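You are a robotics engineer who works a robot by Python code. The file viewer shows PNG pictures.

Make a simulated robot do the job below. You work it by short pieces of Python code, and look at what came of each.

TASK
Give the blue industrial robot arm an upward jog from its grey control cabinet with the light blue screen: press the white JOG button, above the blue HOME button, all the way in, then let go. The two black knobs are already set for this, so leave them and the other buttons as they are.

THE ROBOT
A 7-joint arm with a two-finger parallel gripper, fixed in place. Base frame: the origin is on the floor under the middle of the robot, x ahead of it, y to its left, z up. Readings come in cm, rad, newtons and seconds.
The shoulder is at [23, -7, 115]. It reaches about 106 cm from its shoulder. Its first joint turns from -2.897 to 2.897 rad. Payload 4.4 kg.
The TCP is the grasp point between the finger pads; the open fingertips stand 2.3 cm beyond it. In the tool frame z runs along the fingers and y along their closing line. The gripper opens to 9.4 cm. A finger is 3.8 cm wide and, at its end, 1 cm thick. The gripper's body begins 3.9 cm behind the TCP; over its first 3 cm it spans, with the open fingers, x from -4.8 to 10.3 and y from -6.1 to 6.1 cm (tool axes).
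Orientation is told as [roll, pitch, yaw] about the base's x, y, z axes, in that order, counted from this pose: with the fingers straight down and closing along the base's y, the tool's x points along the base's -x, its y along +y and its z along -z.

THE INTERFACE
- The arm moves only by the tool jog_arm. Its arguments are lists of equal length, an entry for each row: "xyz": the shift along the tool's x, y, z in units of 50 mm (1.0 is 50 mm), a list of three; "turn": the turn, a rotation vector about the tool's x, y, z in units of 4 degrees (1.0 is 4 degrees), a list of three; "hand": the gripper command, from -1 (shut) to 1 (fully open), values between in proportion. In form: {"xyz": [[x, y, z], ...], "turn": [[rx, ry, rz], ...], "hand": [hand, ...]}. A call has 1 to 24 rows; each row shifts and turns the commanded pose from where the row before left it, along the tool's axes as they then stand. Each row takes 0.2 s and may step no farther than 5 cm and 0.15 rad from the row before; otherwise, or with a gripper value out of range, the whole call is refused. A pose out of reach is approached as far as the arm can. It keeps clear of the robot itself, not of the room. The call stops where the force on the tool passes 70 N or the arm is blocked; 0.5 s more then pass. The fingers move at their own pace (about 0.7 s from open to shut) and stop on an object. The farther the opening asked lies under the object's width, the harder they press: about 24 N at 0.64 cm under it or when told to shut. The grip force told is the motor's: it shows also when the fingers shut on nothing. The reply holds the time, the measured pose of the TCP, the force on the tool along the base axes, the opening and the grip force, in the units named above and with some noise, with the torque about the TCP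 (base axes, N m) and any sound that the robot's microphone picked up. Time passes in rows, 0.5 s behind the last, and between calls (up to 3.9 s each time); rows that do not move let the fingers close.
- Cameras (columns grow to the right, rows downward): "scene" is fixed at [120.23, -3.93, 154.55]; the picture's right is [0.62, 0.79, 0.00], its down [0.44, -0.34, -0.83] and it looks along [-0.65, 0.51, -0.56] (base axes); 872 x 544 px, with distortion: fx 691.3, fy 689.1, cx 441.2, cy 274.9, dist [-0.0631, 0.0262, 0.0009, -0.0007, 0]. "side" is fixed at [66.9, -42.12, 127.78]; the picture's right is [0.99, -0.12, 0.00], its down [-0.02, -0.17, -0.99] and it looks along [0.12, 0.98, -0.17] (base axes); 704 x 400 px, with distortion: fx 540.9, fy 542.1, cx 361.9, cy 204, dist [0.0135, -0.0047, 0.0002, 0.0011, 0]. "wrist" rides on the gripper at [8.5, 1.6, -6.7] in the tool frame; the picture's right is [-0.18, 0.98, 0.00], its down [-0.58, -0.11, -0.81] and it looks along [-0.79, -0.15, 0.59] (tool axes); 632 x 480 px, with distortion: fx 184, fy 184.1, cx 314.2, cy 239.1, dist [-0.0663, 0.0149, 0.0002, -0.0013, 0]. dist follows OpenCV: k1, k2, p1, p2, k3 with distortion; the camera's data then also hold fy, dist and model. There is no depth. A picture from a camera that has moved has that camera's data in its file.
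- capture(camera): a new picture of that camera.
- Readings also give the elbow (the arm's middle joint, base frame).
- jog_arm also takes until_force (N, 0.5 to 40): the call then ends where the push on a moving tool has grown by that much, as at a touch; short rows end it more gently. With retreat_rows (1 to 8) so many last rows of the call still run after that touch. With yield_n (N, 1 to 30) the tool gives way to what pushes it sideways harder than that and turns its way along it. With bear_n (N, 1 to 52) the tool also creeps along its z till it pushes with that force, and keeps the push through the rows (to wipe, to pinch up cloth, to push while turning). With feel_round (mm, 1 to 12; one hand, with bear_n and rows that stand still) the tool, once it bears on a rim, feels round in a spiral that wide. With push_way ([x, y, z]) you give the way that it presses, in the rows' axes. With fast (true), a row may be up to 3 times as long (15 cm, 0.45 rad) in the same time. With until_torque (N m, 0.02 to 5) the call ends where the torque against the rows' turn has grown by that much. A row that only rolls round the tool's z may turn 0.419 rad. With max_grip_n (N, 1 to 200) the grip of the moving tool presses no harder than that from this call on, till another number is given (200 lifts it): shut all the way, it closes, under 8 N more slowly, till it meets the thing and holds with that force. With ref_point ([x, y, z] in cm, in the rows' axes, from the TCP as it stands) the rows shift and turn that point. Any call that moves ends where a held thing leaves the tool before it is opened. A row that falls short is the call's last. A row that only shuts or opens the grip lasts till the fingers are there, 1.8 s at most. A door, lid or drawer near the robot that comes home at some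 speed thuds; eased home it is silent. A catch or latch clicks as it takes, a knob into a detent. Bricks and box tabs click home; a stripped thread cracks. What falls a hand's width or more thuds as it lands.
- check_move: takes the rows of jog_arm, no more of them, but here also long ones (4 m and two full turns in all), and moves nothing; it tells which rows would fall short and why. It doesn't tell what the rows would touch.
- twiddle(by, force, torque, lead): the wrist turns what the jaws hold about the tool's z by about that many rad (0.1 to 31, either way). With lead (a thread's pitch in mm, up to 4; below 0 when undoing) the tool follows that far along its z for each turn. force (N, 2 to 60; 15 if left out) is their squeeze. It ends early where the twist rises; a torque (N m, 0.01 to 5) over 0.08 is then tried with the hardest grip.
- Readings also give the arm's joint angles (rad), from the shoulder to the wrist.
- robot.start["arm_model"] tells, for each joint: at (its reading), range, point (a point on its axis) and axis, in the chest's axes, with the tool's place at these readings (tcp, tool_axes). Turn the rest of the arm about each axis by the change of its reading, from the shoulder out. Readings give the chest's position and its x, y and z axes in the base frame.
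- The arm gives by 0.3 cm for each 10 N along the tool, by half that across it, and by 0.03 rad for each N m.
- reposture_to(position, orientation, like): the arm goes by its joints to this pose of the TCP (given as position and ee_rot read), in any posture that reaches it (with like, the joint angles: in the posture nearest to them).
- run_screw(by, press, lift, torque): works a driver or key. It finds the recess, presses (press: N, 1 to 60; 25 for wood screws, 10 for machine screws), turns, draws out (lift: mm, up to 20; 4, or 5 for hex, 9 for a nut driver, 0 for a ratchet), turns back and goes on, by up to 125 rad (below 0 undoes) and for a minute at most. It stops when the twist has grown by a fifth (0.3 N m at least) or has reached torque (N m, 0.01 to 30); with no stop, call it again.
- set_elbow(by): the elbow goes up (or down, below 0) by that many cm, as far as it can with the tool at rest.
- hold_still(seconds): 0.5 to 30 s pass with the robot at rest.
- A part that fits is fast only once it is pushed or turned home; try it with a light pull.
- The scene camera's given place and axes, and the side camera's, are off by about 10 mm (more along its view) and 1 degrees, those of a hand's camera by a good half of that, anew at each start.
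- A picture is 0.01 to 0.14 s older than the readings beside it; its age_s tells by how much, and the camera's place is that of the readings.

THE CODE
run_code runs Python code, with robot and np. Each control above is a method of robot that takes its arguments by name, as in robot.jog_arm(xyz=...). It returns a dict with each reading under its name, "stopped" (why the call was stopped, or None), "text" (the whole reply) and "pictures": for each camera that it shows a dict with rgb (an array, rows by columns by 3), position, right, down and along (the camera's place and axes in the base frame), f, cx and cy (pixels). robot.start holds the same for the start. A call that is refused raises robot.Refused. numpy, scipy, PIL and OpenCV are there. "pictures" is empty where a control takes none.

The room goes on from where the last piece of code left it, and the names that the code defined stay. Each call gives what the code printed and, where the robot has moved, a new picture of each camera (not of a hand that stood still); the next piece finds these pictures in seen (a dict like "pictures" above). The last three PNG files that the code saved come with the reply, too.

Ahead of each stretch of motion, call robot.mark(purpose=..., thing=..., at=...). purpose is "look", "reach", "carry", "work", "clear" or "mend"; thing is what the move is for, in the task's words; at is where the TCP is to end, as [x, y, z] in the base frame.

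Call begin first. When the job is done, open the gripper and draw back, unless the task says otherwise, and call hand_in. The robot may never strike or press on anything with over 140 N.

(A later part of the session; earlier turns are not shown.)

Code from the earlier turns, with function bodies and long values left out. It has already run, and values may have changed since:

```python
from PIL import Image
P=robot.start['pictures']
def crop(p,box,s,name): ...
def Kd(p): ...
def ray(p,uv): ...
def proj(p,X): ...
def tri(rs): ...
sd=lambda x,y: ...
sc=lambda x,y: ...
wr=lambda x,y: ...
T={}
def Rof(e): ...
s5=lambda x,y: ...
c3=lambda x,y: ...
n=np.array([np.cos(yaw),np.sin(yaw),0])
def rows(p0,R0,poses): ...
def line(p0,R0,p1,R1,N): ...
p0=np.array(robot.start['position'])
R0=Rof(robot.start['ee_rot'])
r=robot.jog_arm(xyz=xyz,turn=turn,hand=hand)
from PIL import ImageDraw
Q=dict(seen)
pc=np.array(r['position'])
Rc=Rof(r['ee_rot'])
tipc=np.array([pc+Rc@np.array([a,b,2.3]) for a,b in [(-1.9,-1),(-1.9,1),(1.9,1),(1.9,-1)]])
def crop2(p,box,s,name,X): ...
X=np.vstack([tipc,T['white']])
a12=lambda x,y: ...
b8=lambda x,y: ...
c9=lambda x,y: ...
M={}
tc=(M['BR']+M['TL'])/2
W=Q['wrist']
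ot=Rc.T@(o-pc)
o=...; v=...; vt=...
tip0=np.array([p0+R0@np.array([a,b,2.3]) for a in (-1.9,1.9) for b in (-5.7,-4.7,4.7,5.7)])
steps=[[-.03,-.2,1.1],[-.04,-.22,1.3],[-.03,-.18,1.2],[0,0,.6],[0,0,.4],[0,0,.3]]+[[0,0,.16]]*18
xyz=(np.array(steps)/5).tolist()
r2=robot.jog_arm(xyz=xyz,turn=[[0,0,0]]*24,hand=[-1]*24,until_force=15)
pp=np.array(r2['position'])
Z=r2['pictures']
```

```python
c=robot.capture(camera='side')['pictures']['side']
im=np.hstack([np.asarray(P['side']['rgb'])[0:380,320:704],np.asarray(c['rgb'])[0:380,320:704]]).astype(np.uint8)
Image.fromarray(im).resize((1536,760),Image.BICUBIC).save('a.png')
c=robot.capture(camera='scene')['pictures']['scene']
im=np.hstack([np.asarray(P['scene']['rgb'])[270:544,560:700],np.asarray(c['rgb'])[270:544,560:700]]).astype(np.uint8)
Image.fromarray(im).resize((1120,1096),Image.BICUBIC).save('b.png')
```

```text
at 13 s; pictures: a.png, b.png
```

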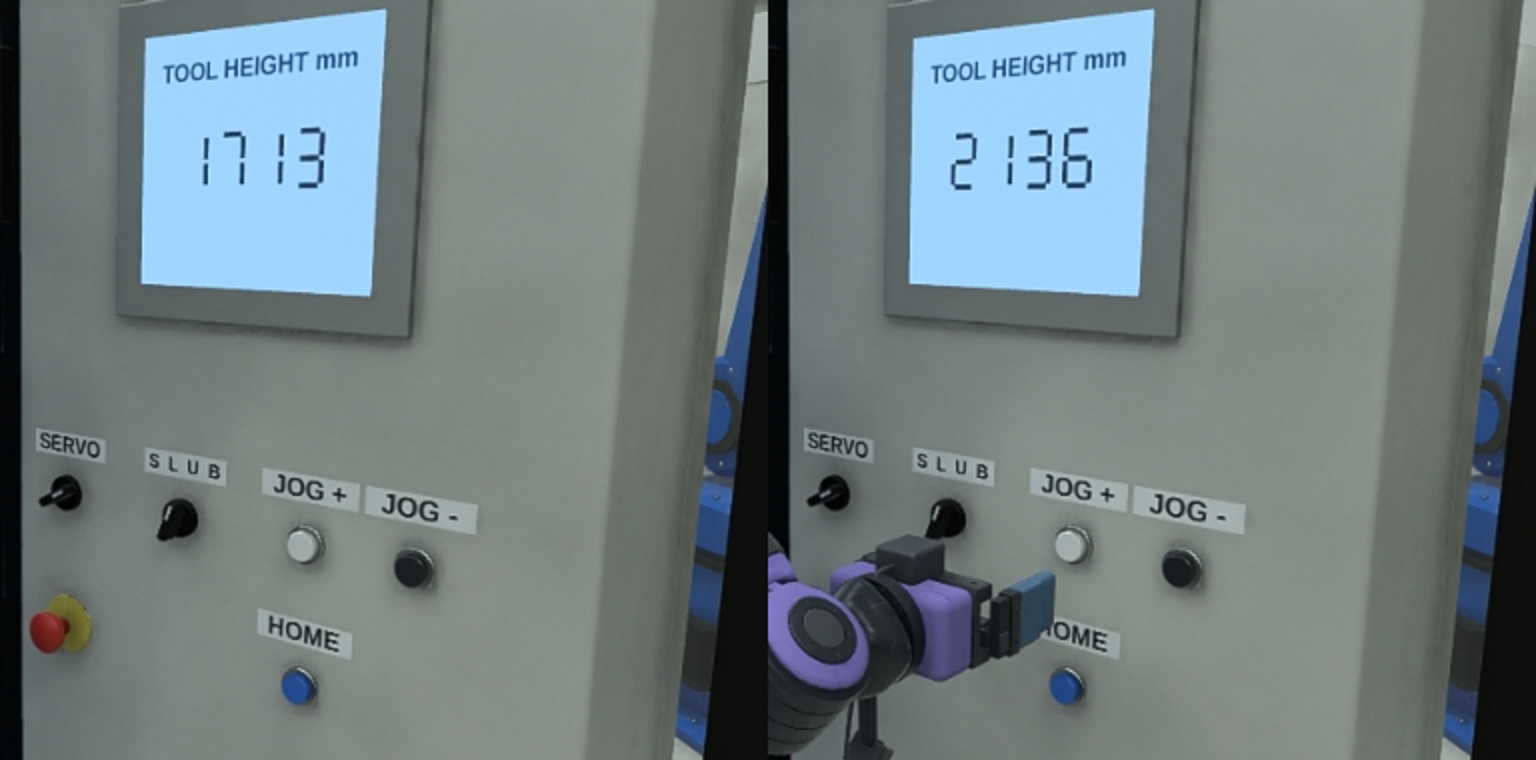

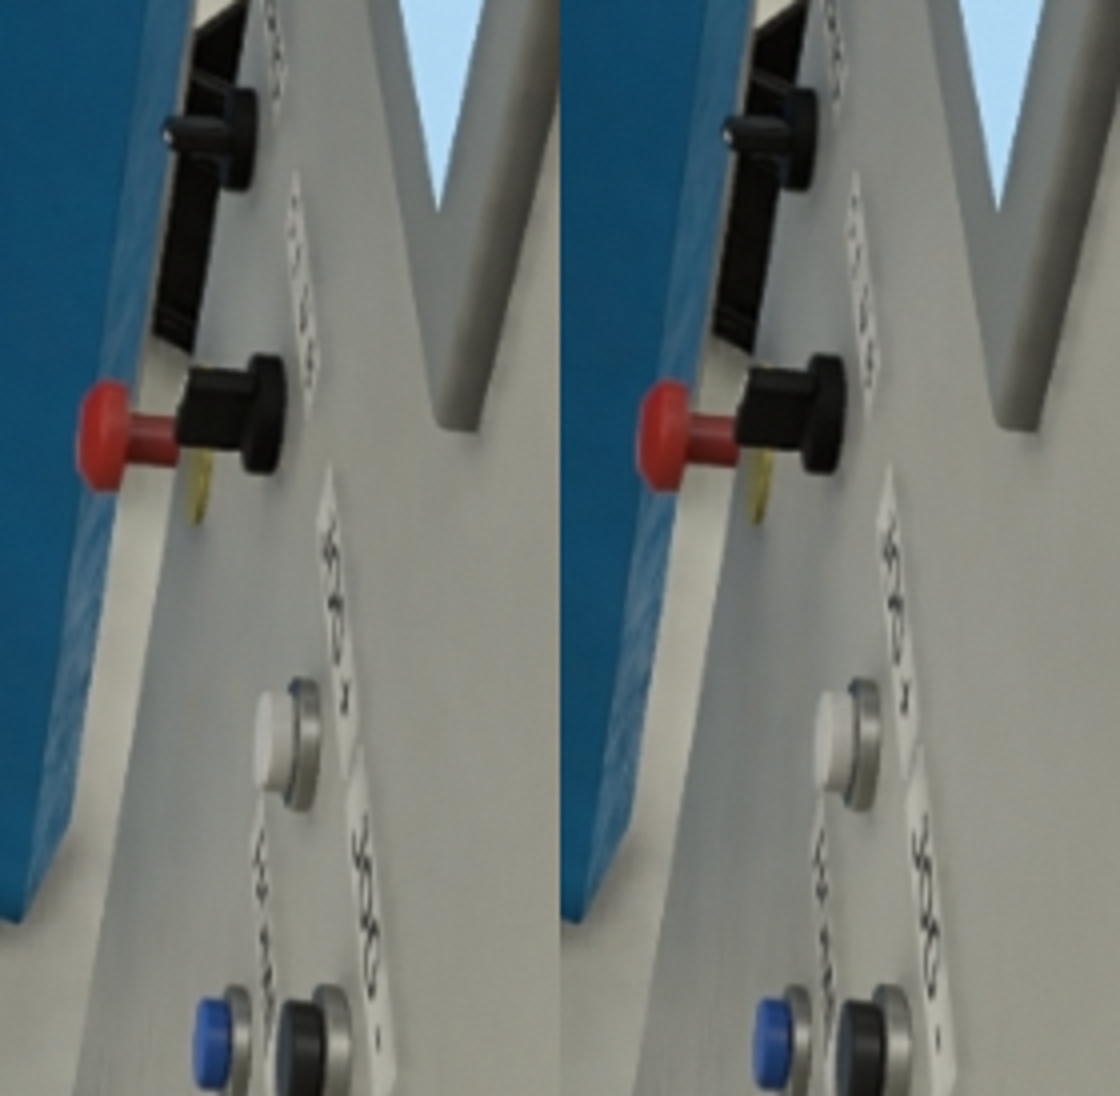

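Request:
hand_in()

```text
Handed in.
```

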